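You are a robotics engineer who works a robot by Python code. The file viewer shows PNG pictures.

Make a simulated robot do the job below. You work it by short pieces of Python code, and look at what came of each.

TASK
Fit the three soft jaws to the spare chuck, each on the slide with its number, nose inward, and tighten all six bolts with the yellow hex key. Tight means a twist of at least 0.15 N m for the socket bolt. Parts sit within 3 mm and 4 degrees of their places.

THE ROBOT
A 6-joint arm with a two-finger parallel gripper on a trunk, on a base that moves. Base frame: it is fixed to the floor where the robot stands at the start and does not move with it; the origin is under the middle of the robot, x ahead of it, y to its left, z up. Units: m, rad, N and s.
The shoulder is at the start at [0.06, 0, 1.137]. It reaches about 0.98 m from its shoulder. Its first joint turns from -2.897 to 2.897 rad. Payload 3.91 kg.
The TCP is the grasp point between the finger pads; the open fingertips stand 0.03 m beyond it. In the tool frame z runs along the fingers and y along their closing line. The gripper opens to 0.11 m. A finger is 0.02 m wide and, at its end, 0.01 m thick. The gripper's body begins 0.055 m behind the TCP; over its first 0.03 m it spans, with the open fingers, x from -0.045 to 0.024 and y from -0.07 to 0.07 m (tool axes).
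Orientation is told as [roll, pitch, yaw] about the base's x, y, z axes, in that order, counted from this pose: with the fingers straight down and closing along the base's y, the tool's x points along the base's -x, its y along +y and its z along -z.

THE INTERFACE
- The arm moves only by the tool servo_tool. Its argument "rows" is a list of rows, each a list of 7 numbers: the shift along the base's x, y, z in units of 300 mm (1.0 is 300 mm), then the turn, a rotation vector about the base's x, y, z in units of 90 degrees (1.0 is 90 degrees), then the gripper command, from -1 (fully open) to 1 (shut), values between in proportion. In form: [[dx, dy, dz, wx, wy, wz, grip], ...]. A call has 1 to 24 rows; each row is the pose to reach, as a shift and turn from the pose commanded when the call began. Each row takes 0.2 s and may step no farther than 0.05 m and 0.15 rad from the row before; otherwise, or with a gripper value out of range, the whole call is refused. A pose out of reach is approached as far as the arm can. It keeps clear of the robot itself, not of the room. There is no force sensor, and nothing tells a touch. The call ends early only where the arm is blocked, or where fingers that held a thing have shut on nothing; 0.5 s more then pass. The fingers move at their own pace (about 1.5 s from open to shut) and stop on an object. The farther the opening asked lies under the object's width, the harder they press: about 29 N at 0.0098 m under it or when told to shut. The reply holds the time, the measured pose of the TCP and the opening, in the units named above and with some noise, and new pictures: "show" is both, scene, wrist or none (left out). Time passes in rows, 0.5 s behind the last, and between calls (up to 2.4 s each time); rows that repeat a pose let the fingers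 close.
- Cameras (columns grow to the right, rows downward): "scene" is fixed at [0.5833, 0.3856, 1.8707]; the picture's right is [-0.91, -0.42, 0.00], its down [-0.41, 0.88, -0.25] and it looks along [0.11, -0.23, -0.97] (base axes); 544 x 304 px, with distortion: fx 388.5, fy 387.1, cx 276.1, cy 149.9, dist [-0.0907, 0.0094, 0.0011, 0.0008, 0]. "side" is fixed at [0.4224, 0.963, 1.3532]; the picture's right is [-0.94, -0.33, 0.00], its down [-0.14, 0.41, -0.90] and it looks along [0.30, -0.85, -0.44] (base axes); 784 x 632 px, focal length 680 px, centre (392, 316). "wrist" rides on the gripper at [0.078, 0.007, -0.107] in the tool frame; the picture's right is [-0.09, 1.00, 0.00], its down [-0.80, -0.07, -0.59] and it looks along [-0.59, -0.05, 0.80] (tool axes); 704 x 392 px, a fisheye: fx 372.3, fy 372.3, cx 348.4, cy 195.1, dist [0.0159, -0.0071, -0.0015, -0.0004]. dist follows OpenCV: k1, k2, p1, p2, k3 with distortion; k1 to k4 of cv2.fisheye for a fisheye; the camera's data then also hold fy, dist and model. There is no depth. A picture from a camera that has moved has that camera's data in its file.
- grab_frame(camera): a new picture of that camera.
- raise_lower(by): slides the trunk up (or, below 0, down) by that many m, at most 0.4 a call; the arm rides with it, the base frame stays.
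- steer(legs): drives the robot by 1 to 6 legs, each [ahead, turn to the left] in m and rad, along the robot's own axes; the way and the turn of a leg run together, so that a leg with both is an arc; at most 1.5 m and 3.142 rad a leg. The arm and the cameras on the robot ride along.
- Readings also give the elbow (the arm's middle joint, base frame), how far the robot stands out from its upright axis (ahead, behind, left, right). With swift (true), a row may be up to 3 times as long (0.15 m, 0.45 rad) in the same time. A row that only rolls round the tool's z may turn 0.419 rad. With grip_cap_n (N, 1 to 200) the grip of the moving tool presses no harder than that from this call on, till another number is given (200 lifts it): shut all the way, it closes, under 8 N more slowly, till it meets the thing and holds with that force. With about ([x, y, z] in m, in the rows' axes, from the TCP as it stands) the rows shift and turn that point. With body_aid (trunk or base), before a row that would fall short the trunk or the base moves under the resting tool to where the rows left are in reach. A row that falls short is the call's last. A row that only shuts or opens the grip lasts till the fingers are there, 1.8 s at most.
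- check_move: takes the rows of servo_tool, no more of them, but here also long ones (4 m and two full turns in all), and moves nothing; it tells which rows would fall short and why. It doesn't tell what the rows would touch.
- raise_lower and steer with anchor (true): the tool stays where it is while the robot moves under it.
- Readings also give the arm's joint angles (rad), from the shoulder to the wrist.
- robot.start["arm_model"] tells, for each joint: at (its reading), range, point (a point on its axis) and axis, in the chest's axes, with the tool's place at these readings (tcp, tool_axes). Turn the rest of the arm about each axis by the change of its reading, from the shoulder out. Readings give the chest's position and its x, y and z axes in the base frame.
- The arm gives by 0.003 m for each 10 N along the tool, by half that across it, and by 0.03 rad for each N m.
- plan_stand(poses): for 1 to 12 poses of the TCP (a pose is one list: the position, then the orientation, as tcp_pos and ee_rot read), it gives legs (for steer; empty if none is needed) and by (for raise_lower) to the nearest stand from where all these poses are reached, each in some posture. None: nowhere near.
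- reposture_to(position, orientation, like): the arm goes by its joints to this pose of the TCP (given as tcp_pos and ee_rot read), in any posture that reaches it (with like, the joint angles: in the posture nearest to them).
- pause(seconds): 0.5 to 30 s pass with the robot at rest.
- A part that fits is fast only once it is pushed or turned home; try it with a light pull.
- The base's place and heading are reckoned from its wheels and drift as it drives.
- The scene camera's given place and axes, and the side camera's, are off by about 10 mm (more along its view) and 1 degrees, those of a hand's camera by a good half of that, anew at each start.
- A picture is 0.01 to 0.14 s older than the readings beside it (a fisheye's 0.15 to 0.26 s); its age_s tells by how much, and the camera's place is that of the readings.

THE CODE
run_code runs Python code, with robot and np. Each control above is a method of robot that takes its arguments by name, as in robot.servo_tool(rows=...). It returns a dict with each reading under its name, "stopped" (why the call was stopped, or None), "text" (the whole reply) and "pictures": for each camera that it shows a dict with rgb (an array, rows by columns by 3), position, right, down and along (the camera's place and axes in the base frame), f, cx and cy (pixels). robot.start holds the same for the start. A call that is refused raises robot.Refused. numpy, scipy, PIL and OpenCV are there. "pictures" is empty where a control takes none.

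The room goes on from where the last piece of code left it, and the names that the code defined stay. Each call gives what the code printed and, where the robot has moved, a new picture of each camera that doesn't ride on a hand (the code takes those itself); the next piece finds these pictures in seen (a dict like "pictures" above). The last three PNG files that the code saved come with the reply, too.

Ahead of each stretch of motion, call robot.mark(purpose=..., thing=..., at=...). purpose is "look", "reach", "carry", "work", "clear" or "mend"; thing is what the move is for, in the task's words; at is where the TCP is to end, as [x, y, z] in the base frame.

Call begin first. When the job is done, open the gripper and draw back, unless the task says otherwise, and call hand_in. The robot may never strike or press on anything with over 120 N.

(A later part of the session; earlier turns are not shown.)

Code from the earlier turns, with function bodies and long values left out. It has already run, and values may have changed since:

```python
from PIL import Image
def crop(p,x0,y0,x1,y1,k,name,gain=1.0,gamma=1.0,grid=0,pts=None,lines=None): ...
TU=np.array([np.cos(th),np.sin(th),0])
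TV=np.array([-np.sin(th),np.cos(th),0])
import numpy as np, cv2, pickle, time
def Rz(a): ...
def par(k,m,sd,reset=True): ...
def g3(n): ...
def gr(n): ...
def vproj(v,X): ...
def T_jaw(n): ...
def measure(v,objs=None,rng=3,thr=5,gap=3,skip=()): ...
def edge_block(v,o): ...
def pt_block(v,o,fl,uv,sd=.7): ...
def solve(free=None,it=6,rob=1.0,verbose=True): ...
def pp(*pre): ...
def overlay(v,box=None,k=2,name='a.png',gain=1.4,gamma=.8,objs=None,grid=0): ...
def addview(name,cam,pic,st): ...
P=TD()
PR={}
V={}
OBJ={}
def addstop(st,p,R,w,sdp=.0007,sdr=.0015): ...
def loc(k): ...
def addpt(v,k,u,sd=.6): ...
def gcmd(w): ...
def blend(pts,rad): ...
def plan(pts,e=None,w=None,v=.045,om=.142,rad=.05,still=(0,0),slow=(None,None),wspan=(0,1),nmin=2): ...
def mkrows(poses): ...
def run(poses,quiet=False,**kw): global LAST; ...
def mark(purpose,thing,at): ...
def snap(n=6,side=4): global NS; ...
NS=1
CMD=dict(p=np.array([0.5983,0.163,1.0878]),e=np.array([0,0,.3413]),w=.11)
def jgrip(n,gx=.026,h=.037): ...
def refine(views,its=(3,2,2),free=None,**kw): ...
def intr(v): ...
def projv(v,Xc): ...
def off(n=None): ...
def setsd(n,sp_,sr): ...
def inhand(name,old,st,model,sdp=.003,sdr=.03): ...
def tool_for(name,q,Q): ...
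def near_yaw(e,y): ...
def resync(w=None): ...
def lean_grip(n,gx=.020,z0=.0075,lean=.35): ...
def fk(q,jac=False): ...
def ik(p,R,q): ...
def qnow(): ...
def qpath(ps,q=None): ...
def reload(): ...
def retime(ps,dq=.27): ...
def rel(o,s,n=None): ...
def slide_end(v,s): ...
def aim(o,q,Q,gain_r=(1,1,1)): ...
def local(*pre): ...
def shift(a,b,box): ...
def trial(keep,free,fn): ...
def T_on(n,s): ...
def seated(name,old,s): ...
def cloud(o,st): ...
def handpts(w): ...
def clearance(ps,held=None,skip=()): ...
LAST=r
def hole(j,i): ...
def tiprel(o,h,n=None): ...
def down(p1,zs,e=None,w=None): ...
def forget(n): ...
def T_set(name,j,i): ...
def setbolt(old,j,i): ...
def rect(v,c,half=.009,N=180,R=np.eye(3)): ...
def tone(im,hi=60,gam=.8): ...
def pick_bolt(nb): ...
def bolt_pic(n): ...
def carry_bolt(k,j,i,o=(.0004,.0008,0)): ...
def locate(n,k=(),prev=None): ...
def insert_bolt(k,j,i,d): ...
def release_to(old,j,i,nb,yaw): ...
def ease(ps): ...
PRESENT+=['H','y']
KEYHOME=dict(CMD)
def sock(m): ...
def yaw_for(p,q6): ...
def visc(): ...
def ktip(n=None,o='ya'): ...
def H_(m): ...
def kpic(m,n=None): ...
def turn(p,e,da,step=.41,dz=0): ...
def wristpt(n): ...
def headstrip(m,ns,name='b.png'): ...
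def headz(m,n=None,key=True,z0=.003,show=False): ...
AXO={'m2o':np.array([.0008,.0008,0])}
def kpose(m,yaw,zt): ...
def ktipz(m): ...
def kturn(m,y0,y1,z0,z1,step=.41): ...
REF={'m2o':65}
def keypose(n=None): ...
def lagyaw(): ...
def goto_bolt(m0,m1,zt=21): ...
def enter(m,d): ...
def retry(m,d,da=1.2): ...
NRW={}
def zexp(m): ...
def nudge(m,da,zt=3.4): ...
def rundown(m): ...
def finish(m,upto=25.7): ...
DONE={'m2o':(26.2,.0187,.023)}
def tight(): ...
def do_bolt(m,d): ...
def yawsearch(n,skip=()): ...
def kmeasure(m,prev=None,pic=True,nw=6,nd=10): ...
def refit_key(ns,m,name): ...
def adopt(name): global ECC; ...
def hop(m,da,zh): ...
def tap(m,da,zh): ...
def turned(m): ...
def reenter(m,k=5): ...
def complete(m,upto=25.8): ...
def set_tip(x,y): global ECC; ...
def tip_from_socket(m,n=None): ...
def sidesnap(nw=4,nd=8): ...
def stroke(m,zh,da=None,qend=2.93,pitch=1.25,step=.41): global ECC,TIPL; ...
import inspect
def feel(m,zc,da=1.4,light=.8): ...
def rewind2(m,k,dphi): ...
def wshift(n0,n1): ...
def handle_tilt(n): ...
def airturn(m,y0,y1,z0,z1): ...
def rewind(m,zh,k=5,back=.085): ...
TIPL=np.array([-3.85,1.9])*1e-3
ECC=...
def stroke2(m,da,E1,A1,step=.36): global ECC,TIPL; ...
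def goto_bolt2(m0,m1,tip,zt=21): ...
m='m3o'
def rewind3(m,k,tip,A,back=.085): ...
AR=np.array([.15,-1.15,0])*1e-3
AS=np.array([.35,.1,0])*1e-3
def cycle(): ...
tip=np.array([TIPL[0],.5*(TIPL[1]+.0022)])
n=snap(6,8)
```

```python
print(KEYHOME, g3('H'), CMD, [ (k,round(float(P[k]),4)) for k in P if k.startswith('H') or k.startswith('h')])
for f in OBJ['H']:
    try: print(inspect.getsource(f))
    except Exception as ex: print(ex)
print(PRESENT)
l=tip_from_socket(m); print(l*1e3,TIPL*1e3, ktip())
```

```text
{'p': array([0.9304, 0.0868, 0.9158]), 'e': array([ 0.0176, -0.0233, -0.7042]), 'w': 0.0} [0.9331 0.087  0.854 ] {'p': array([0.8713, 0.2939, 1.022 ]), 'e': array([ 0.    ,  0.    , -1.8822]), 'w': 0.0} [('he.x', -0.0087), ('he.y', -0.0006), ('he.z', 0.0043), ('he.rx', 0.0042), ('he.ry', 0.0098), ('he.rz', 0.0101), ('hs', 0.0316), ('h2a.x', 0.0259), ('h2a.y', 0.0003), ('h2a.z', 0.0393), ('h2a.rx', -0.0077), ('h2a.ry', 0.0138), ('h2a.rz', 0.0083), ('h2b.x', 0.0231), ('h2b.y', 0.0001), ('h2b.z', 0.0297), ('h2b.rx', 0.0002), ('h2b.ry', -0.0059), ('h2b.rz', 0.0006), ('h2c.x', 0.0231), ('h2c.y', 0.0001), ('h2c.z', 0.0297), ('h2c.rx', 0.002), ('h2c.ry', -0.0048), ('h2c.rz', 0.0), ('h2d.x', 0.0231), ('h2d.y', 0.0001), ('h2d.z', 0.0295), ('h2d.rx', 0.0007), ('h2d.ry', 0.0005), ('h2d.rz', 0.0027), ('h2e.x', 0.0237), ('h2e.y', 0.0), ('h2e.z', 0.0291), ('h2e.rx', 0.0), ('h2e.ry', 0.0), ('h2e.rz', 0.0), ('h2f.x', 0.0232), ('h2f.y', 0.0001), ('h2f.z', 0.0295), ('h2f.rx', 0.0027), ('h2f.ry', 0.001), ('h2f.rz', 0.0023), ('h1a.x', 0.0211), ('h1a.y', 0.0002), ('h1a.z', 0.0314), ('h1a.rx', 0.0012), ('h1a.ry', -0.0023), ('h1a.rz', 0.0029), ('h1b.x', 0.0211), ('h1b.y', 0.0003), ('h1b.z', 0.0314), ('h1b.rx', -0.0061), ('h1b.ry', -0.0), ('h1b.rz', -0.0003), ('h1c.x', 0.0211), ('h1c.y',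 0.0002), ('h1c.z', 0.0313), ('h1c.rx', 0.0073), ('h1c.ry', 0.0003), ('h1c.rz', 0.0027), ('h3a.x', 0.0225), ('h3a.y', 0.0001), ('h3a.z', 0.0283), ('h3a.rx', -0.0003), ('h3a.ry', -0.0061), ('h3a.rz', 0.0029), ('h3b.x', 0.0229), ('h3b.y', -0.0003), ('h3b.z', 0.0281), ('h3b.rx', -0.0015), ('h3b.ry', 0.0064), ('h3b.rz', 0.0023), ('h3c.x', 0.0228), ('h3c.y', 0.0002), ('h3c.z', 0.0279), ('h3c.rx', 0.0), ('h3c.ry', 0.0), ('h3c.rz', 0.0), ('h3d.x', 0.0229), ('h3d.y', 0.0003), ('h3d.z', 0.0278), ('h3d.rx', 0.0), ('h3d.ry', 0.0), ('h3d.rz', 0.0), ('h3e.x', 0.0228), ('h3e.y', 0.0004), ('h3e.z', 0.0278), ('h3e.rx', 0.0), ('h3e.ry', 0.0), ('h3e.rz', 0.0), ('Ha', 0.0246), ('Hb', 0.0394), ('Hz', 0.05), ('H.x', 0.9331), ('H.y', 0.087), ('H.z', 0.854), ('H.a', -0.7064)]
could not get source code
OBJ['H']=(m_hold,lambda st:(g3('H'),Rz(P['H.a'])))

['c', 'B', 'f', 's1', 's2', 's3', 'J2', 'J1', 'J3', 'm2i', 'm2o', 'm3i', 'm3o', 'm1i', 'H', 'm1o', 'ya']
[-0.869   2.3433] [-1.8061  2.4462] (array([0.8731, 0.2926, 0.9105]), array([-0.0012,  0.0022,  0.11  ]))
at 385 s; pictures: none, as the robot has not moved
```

```python
y=CMD['e'][2]; yb=y+.14
ps=[kpose(m,yb,ktipz(m)+.5),kpose(m,yb,12)]
set_tip(-.0013,.0023); P[m+'.z']=0.; PR[m+'.z']=(0,.0003)
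yh=-.704; OFFH=np.array([-.0002,.0018,-.0015])
def hpose(z): return g3('H')+[0,0,.110+z]-OFFH-Rz(yh)@ECC
keep=dict(CMD); CMD.update(p=ps[-1][0],e=ps[-1][1])
try:
    p0=ps[-1][0]; p1=hpose(.008)
    path=plan([p0+[0,0,.028],p1+[0,0,.05],p1],np.array([0,0,yh]),0.,rad=.03,slow=(.012,.008))
finally: CMD.update(keep)
ps=ease(retime(ps+path))
print(np.array([np.r_[p,e[2]] for p,e,w in ps]).round(3)); cl=clearance(ps,'ya'); print(cl)
print(robot.check_move(rows=mkrows(ps))['text'][:300])
```

```text
Traceback (most recent call last):
  File "code120", line 9, in <module>
    path=plan([p0+[0,0,.028],p1+[0,0,.05],p1],np.array([0,0,yh]),0.,rad=.03,slow=(.012,.008))
TypeError: cannot unpack non-iterable float object
at 385 s; pictures: none, as the robot has not moved
```

```python
y=CMD['e'][2]; yb=y+.14; pc=CMD['p'].copy()
ps=[(pc+[0,0,.0005],np.array([0,0,yb]),0.),(pc+[0,0,.009],np.array([0,0,yb]),0.)]
p0=ps[-1][0]; p1=hpose(.008)
X,L=blend([p0,p0+[0,0,.034],p0+[0,0,.034]+np.r_[(p1-p0)[:2]*.3,0],p1+[0,0,.045],p1],.03)
s=np.linspace(0,L,400); v=np.minimum.reduce([.012+.5*s,np.full(400,.042),.006+.45*(L-s)]); T=np.r_[0,np.cumsum(np.diff(s)/v[1:])]; k=int(np.ceil(T[-1]))
for i in range(1,k+1):
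    j=np.interp(T[-1]*i/k,T,np.arange(400)); p=np.array([np.interp(j,np.arange(400),X[:,c]) for c in range(3)])
    ps.append((p,np.array([0,0,yb+(yh-yb)*min(1,i/(k-2))]),0.))
ps=ease(retime(ps))
print(np.array([np.r_[p,e[2]] for p,e,w in ps]).round(3)); cl=clearance(ps,'ya'); print(cl)
print(robot.check_move(rows=mkrows(ps))['text'][:300])
```

```text
[[ 0.871  0.294  1.023 -1.742]
 [ 0.871  0.294  1.031 -1.742]
 [ 0.871  0.294  1.046 -1.627]
 [ 0.875  0.282  1.063 -1.512]
 [ 0.885  0.247  1.065 -1.396]
 [ 0.895  0.209  1.058 -1.281]
 [ 0.906  0.173  1.047 -1.165]
 [ 0.916  0.136  1.035 -1.05 ]
 [ 0.926  0.103  1.024 -0.935]
 [ 0.93   0.086  1.007 -0.819]
 [ 0.931  0.084  0.991 -0.704]
 [ 0.931  0.084  0.98  -0.704]
 [ 0.931  0.084  0.974 -0.704]
 [ 0.931  0.084  0.974 -0.704]
 [ 0.931  0.084  0.974 -0.704]]
['-1m3o', '6m3o', '21m3o', '38m3i', '42m3o', '59J3', '82H', '70H', '59H', '42H', '26H', '16H', '10H', '9H', '9H']
every row is in reach
at 385 s; pictures: scene, side
```

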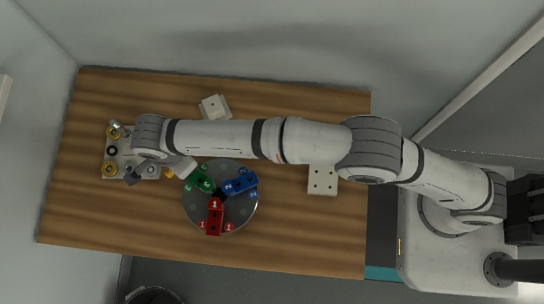

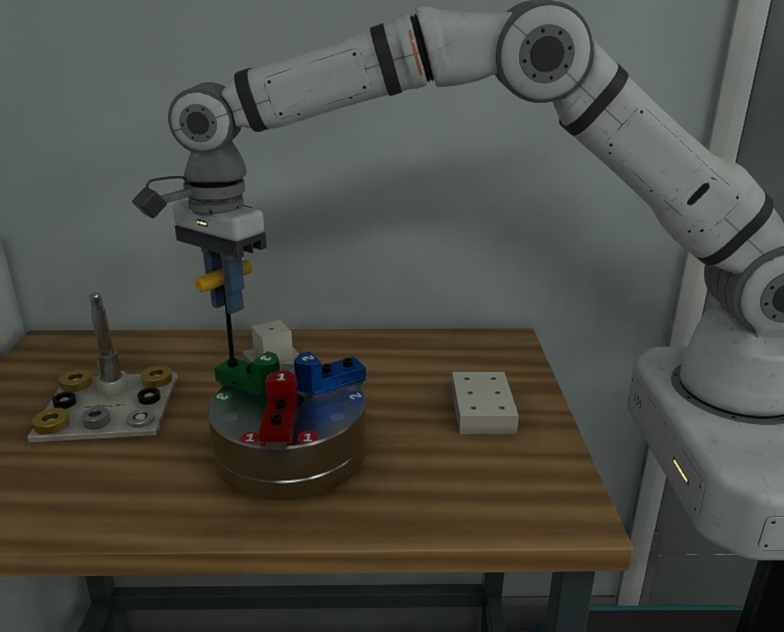

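```python
mark('carry','yellow hex key',hpose(-.048))
run(ps); n=snap(6,10)
a=overlay('w%d'%n,(130,0,570,260),2,None)
u=vproj('d%d'%n,g3('H'))[0]; print(u)
b=crop(V['d%d'%n]['pic'],int(u[0]-26),int(u[1]-30),int(u[0]-26)+52,int(u[1]-30)+52,10,None,1.3,.9)
Image.fromarray(np.hstack([a,b])).save('a.png'); print((ktip()[0]-g3('H'))*1e3)
```

```text
15 rows t 388.0 tcp [0.9326, 0.0838, 0.9729] err mm [ 1.8 -0.5 -0.6] mrad [-2.  6.  5.] w 0.0179 q6 0.705 chest z 1.0363
[270.126  328.1664]
[ 0.491  -2.2392  9.1955]
at 388 s; pictures: scene, side, a.png
```

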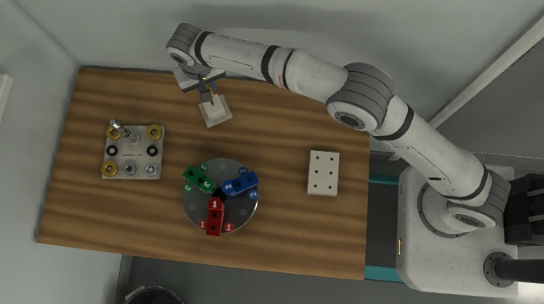

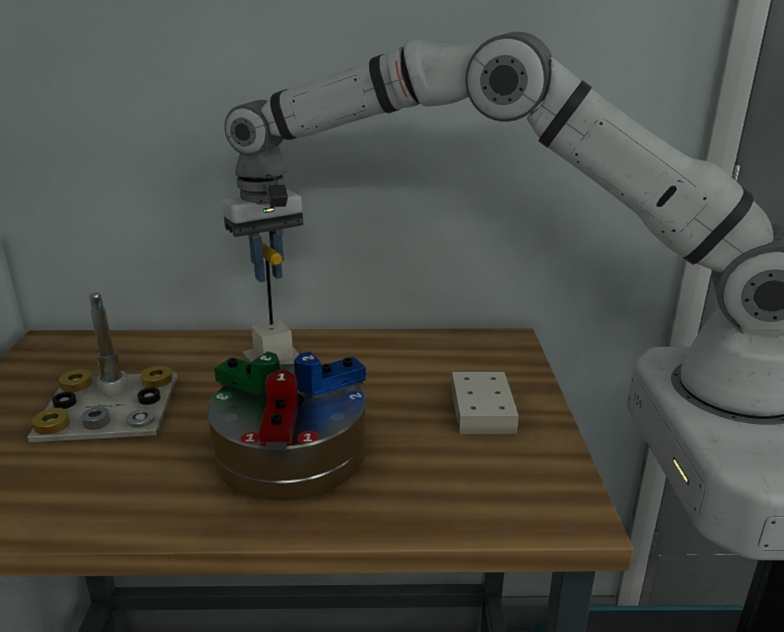

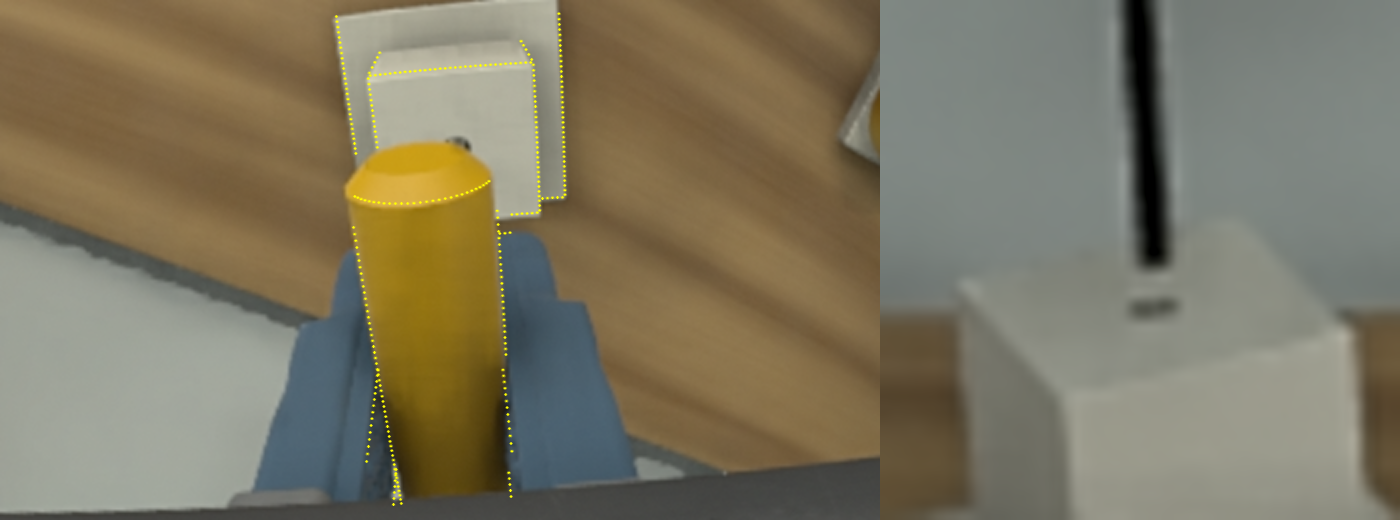

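```python
st='t%d'%n; setsd(st,.003,.004); PR[st+'.z']=(-.0015,.0012); P[st+'.z']=-.0015
par(st+'.rz',0,.01)
refine(['w%d'%n],(4,3,2,2),free=local(st),gap=2.5,skip=['ya','f'])
t=(ktip()[0]-g3('H'))*1e3; print('tip-hole',t,'u',t@TU,'v',t@TV, off())
forget(n)
# the hole itself in the wrist picture against the model's centre
a_=np.linspace(0,2*np.pi,40); ring=vproj('w%d'%n,g3('H')+np.c_[.0045*np.cos(a_),.0045*np.sin(a_),0*a_])
x0,y0=335,50; im=crop(V['w%d'%n]['pic'],x0,y0,x0+48,y0+40,14,None,1.0,1.0).copy()
for u in ring: cv2.circle(im,(int((u[0]-x0+.5)*14),int((u[1]-y0+.5)*14)),2,(255,0,0),-1)
tp=ktip()[0].copy(); tp[2]=P['H.z']
for u in vproj('w%d'%n,tp+np.c_[.0034*np.cos(a_),.0034*np.sin(a_),0*a_]): cv2.circle(im,(int((u[0]-x0+.5)*14),int((u[1]-y0+.5)*14)),2,(0,0,255),-1)
Image.fromarray(im).save('a.png')
```

```text
rms 0.333 249 step 0.0
tip-hole [-0.7076 -1.0368  8.5007] u -1.0104827952596542 v -0.7446827276795013 (array([-0.0012,  0.0013, -0.001 ]), array([-0.005 , -0.0028, -0.0091]))
at 388 s; pictures: a.png
```

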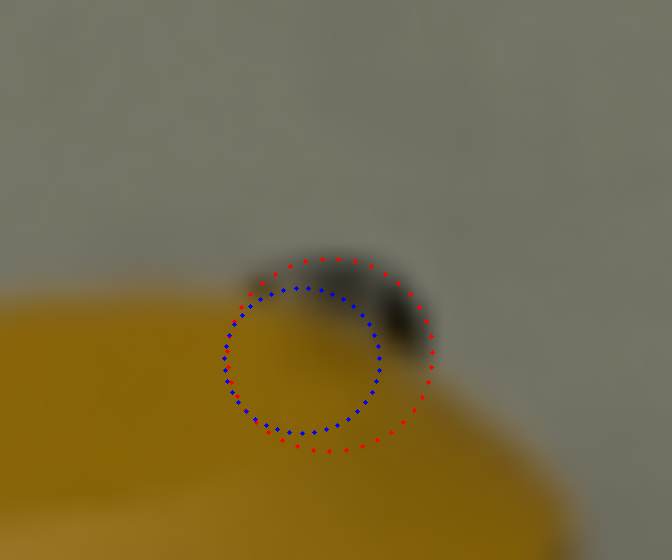

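```python
im=V['d%d'%n]['pic']['rgbf'].mean(2)
ys=np.arange(292,322); xs=[]
for y_ in ys:
    r=im[y_,262:280]; bg=np.interp(np.arange(18),[1,16],[r[:3].mean(),r[-3:].mean()]); d=np.clip(1-r/bg-.15,0,1); xs.append(262+(d*np.arange(18)).sum()/d.sum())
c=np.polyfit(ys,xs,1)
r=im[327:331,266:277]; d=np.clip(1-r/np.percentile(r,80)-.1,0,1); hx=266+(d.sum(0)*np.arange(11)).sum()/d.sum(); hy=327+(d.sum(1)*np.arange(4)).sum()/d.sum()
print('shaft at hole row',np.polyval(c,hy),'hole',hx,hy,'-> u mm',-(np.polyval(c,hy)-hx)*1.66)
S=np.mean([robot.grab_frame(camera='scene')['pictures']['scene']['rgb'].astype(float) for _ in range(12)],0)
Image.fromarray(cv2.resize(np.clip(S[70:120,190:240]*1.4,0,255).astype(np.uint8),None,fx=16,fy=16,interpolation=cv2.INTER_CUBIC)).save('a.png')
```

```text
shaft at hole row 271.34799220879506 hole 270.80372701553654 328.37584081858995 -> u mm -0.9034802208091514
at 388 s; pictures: a.png
```

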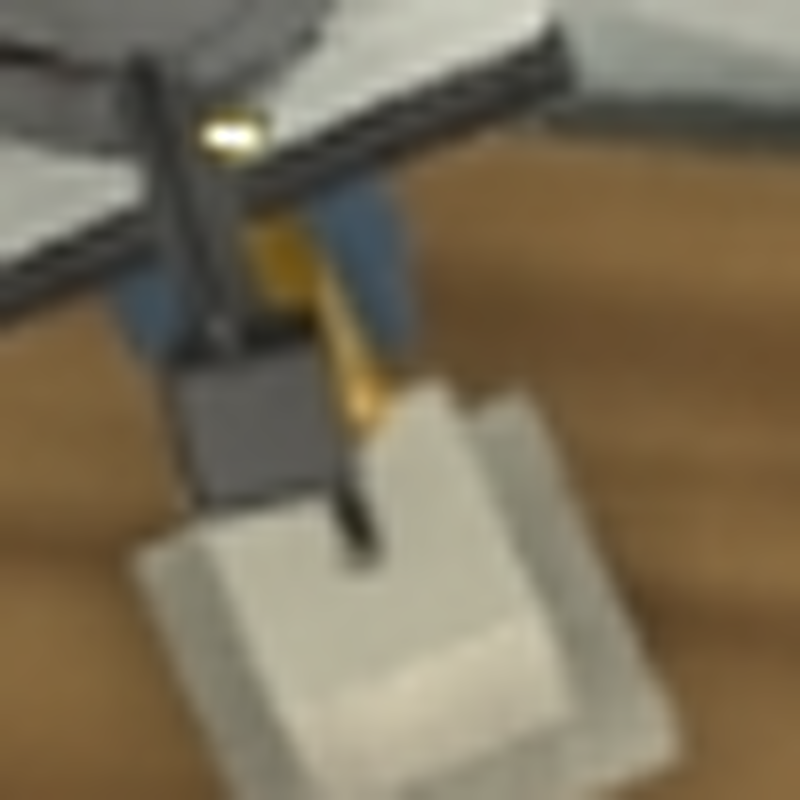

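```python
nH=n; ph=CMD['p']+np.array([.0007,.0015,0])
run(down(ph,[-.003,-.006,-.009,-.012,-.0135,-.0137])); n=snap(6,10)
def hmeasure(n):
    st='t%d'%n; setsd(st,.003,.004); PR[st+'.z']=(-.001,.004); P[st+'.z']=-.001; par(st+'.rz',0,.01)
    refine(['w%d'%n],(5,3,2,2),free=local(st),gap=2.5,skip=['ya','f'])
    t=(ktip()[0]-g3('H'))*1e3; print('tip-hole',t, off()); forget(n)
    a=overlay('w%d'%n,(130,0,570,260),2,None); u=vproj('d%d'%n,g3('H'))[0]
    b=[crop(V['d%d'%k]['pic'],int(u[0]-30),int(u[1]-110),int(u[0]-30)+60,int(u[1]-110)+130,4,None,1.3,.9) for k in (nH,n)]
    Image.fromarray(np.hstack([a]+b)).save('a.png'); return t
t=hmeasure(n)
def hy(n):
    im=V['d%d'%n]['pic']['rgbf'][235:310,255:292]; ye=np.clip((im[...,0]-im[...,2])/(im.sum(2)/3+1)-.3,0,.6); return (ye.sum(1)*np.arange(75)).sum()/ye.sum()
print('handle sank px',hy(n)-hy(nH),'expected',(vproj('d%d'%n,ph+[0,0,-.0137])-vproj('d%d'%n,ph))[0])
```

```text
6 rows t 389.5 tcp [0.9329, 0.0869, 0.9592] err mm [ 1.4  1.1 -0.6] mrad [-2.  6.  5.] w 0.0179 q6 0.709 chest z 1.0363
rms 0.28 247 step 0.0
tip-hole [ 0.1022  0.4111 -4.4833] (array([-0.0009,  0.0011, -0.0003]), array([-0.0033, -0.0012,  0.0005]))
handle sank px 8.577413936494967 expected [0.6635 8.2086]
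at 390 s; pictures: scene, side, a.png
```

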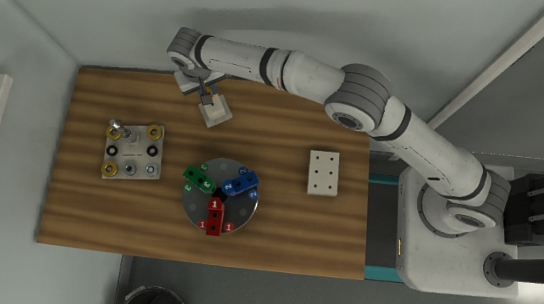

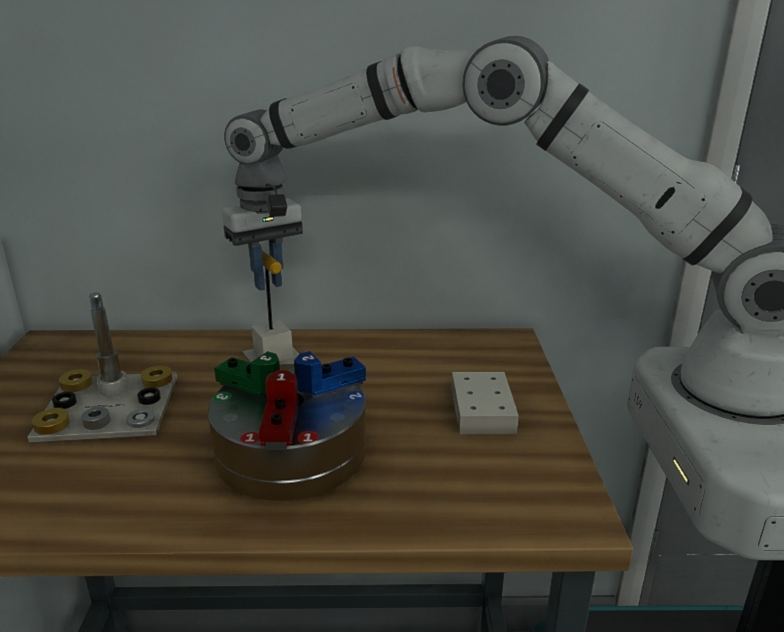

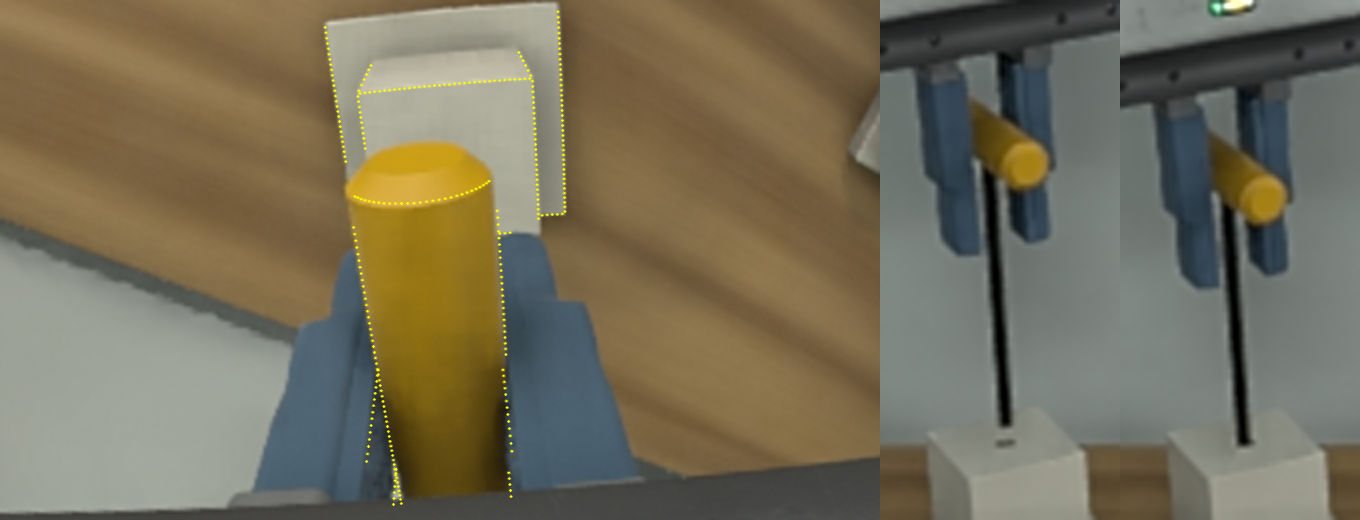

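```python
pb=CMD['p'].copy(); pb[2]=.9162; pb[:2]+=[.0002,.0001]
mark('carry','yellow hex key',pb)
run(down(pb,[.036,.025,.014,.006,.002,0])); n=snap(4,6); t=hmeasure(n)
print('handle sank px',hy(n)-hy(nH),'expected',(vproj('d%d'%n,pb)-vproj('d%d'%n,ph))[0])
assert t[2]<-44
pe=np.array([.84,.07,1.09]); mark('clear','yellow hex key',pe)
e=CMD['e'].copy(); X,L=blend([pb,pb+[0,0,.12],pe],.05)
s=np.linspace(0,L,400); v=np.minimum.reduce([.012+.5*s,np.full(400,.042),.01+.5*(L-s)]); T=np.r_[0,np.cumsum(np.diff(s)/v[1:])]; k=int(np.ceil(T[-1]))
ps=[(pb,e,.05)]
for i in range(1,k+1):
    j=np.interp(T[-1]*i/k,T,np.arange(400)); ps.append((np.array([np.interp(j,np.arange(400),X[:,c]) for c in range(3)]),e,min(.11,.05+.012*i)))
run(retime(ps)); n=snap(6,12)
print({k:float(headz(k,NS,False,.0003)[0]) for k in ['m1o','m1i','m2o','m2i','m3i','m3o']})
Image.fromarray(crop(V['d%d'%n]['pic'],190,270,390,510,5,None,1.6,.85)).save('a.png')
S=np.mean([robot.grab_frame(camera='scene')['pictures']['scene']['rgb'].astype(float) for _ in range(12)],0)
S0=robot.start['pictures']['scene']['rgb'].astype(float)
f=lambda A:cv2.resize(np.clip(A[70:250,85:355]*1.4,0,255).astype(np.uint8),None,fx=4,fy=4,interpolation=cv2.INTER_CUBIC)
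Image.fromarray(np.vstack([f(S0),f(S)])).save('b.png')
```

```text
6 rows t 391.0 tcp [0.9316, 0.085, 0.9152] err mm [-0.1 -0.9 -1. ] mrad [-2.  6.  5.] w 0.0179 q6 0.707 chest z 1.0364
rms 0.238 300 step 5e-06
tip-hole [  0.7831  -0.4671 -47.0897] (array([-0.0003,  0.0003,  0.0008]), array([-0.0051, -0.    ,  0.0022]))
handle sank px 32.711461124841364 expected [ 2.5873 33.7707]
9 rows t 393.7 tcp [0.8404, 0.0716, 1.0899] err mm [ 0.4  1.6 -0.1] mrad [-1.  2.  6.] w 0.1096 q6 0.684 chest z 1.0363
{'m1o': -0.26, 'm1i': -0.03, 'm2o': 0.03, 'm2i': -0.19, 'm3i': -0.36, 'm3o': -0.27}
at 394 s; pictures: scene, side, a.png, b.png
```

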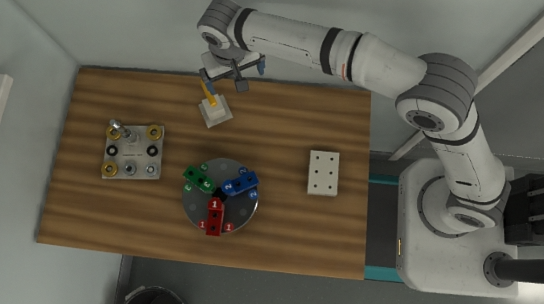

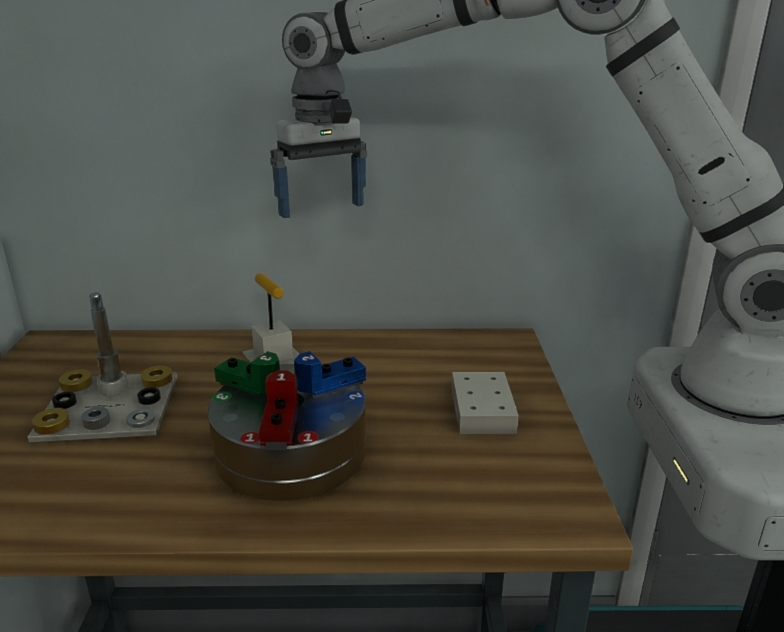

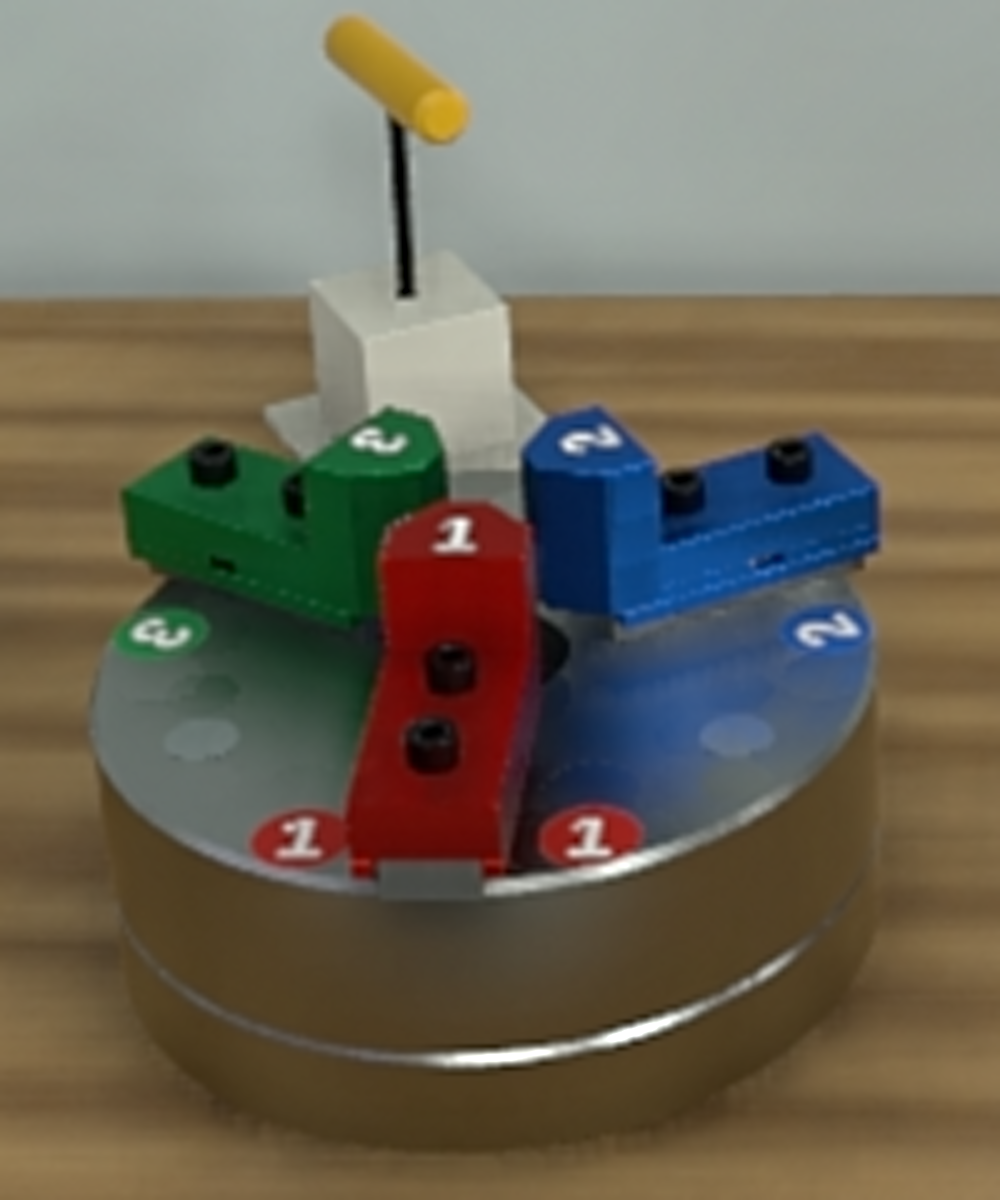

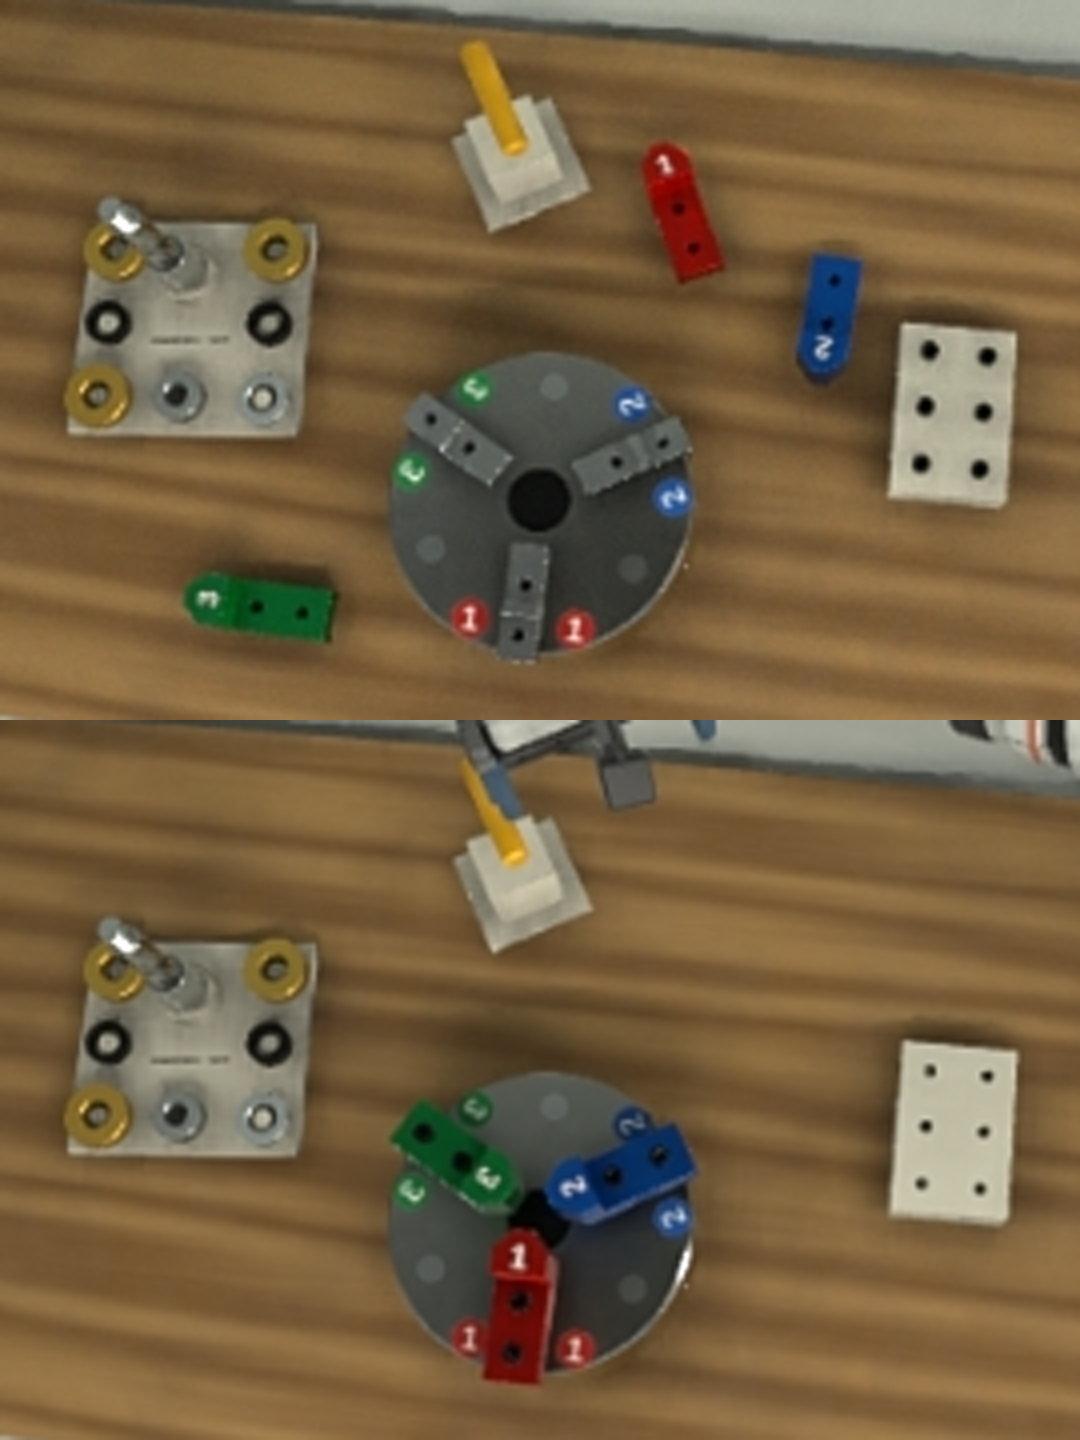

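Request:
hand_in()

```text
Handed in.
```

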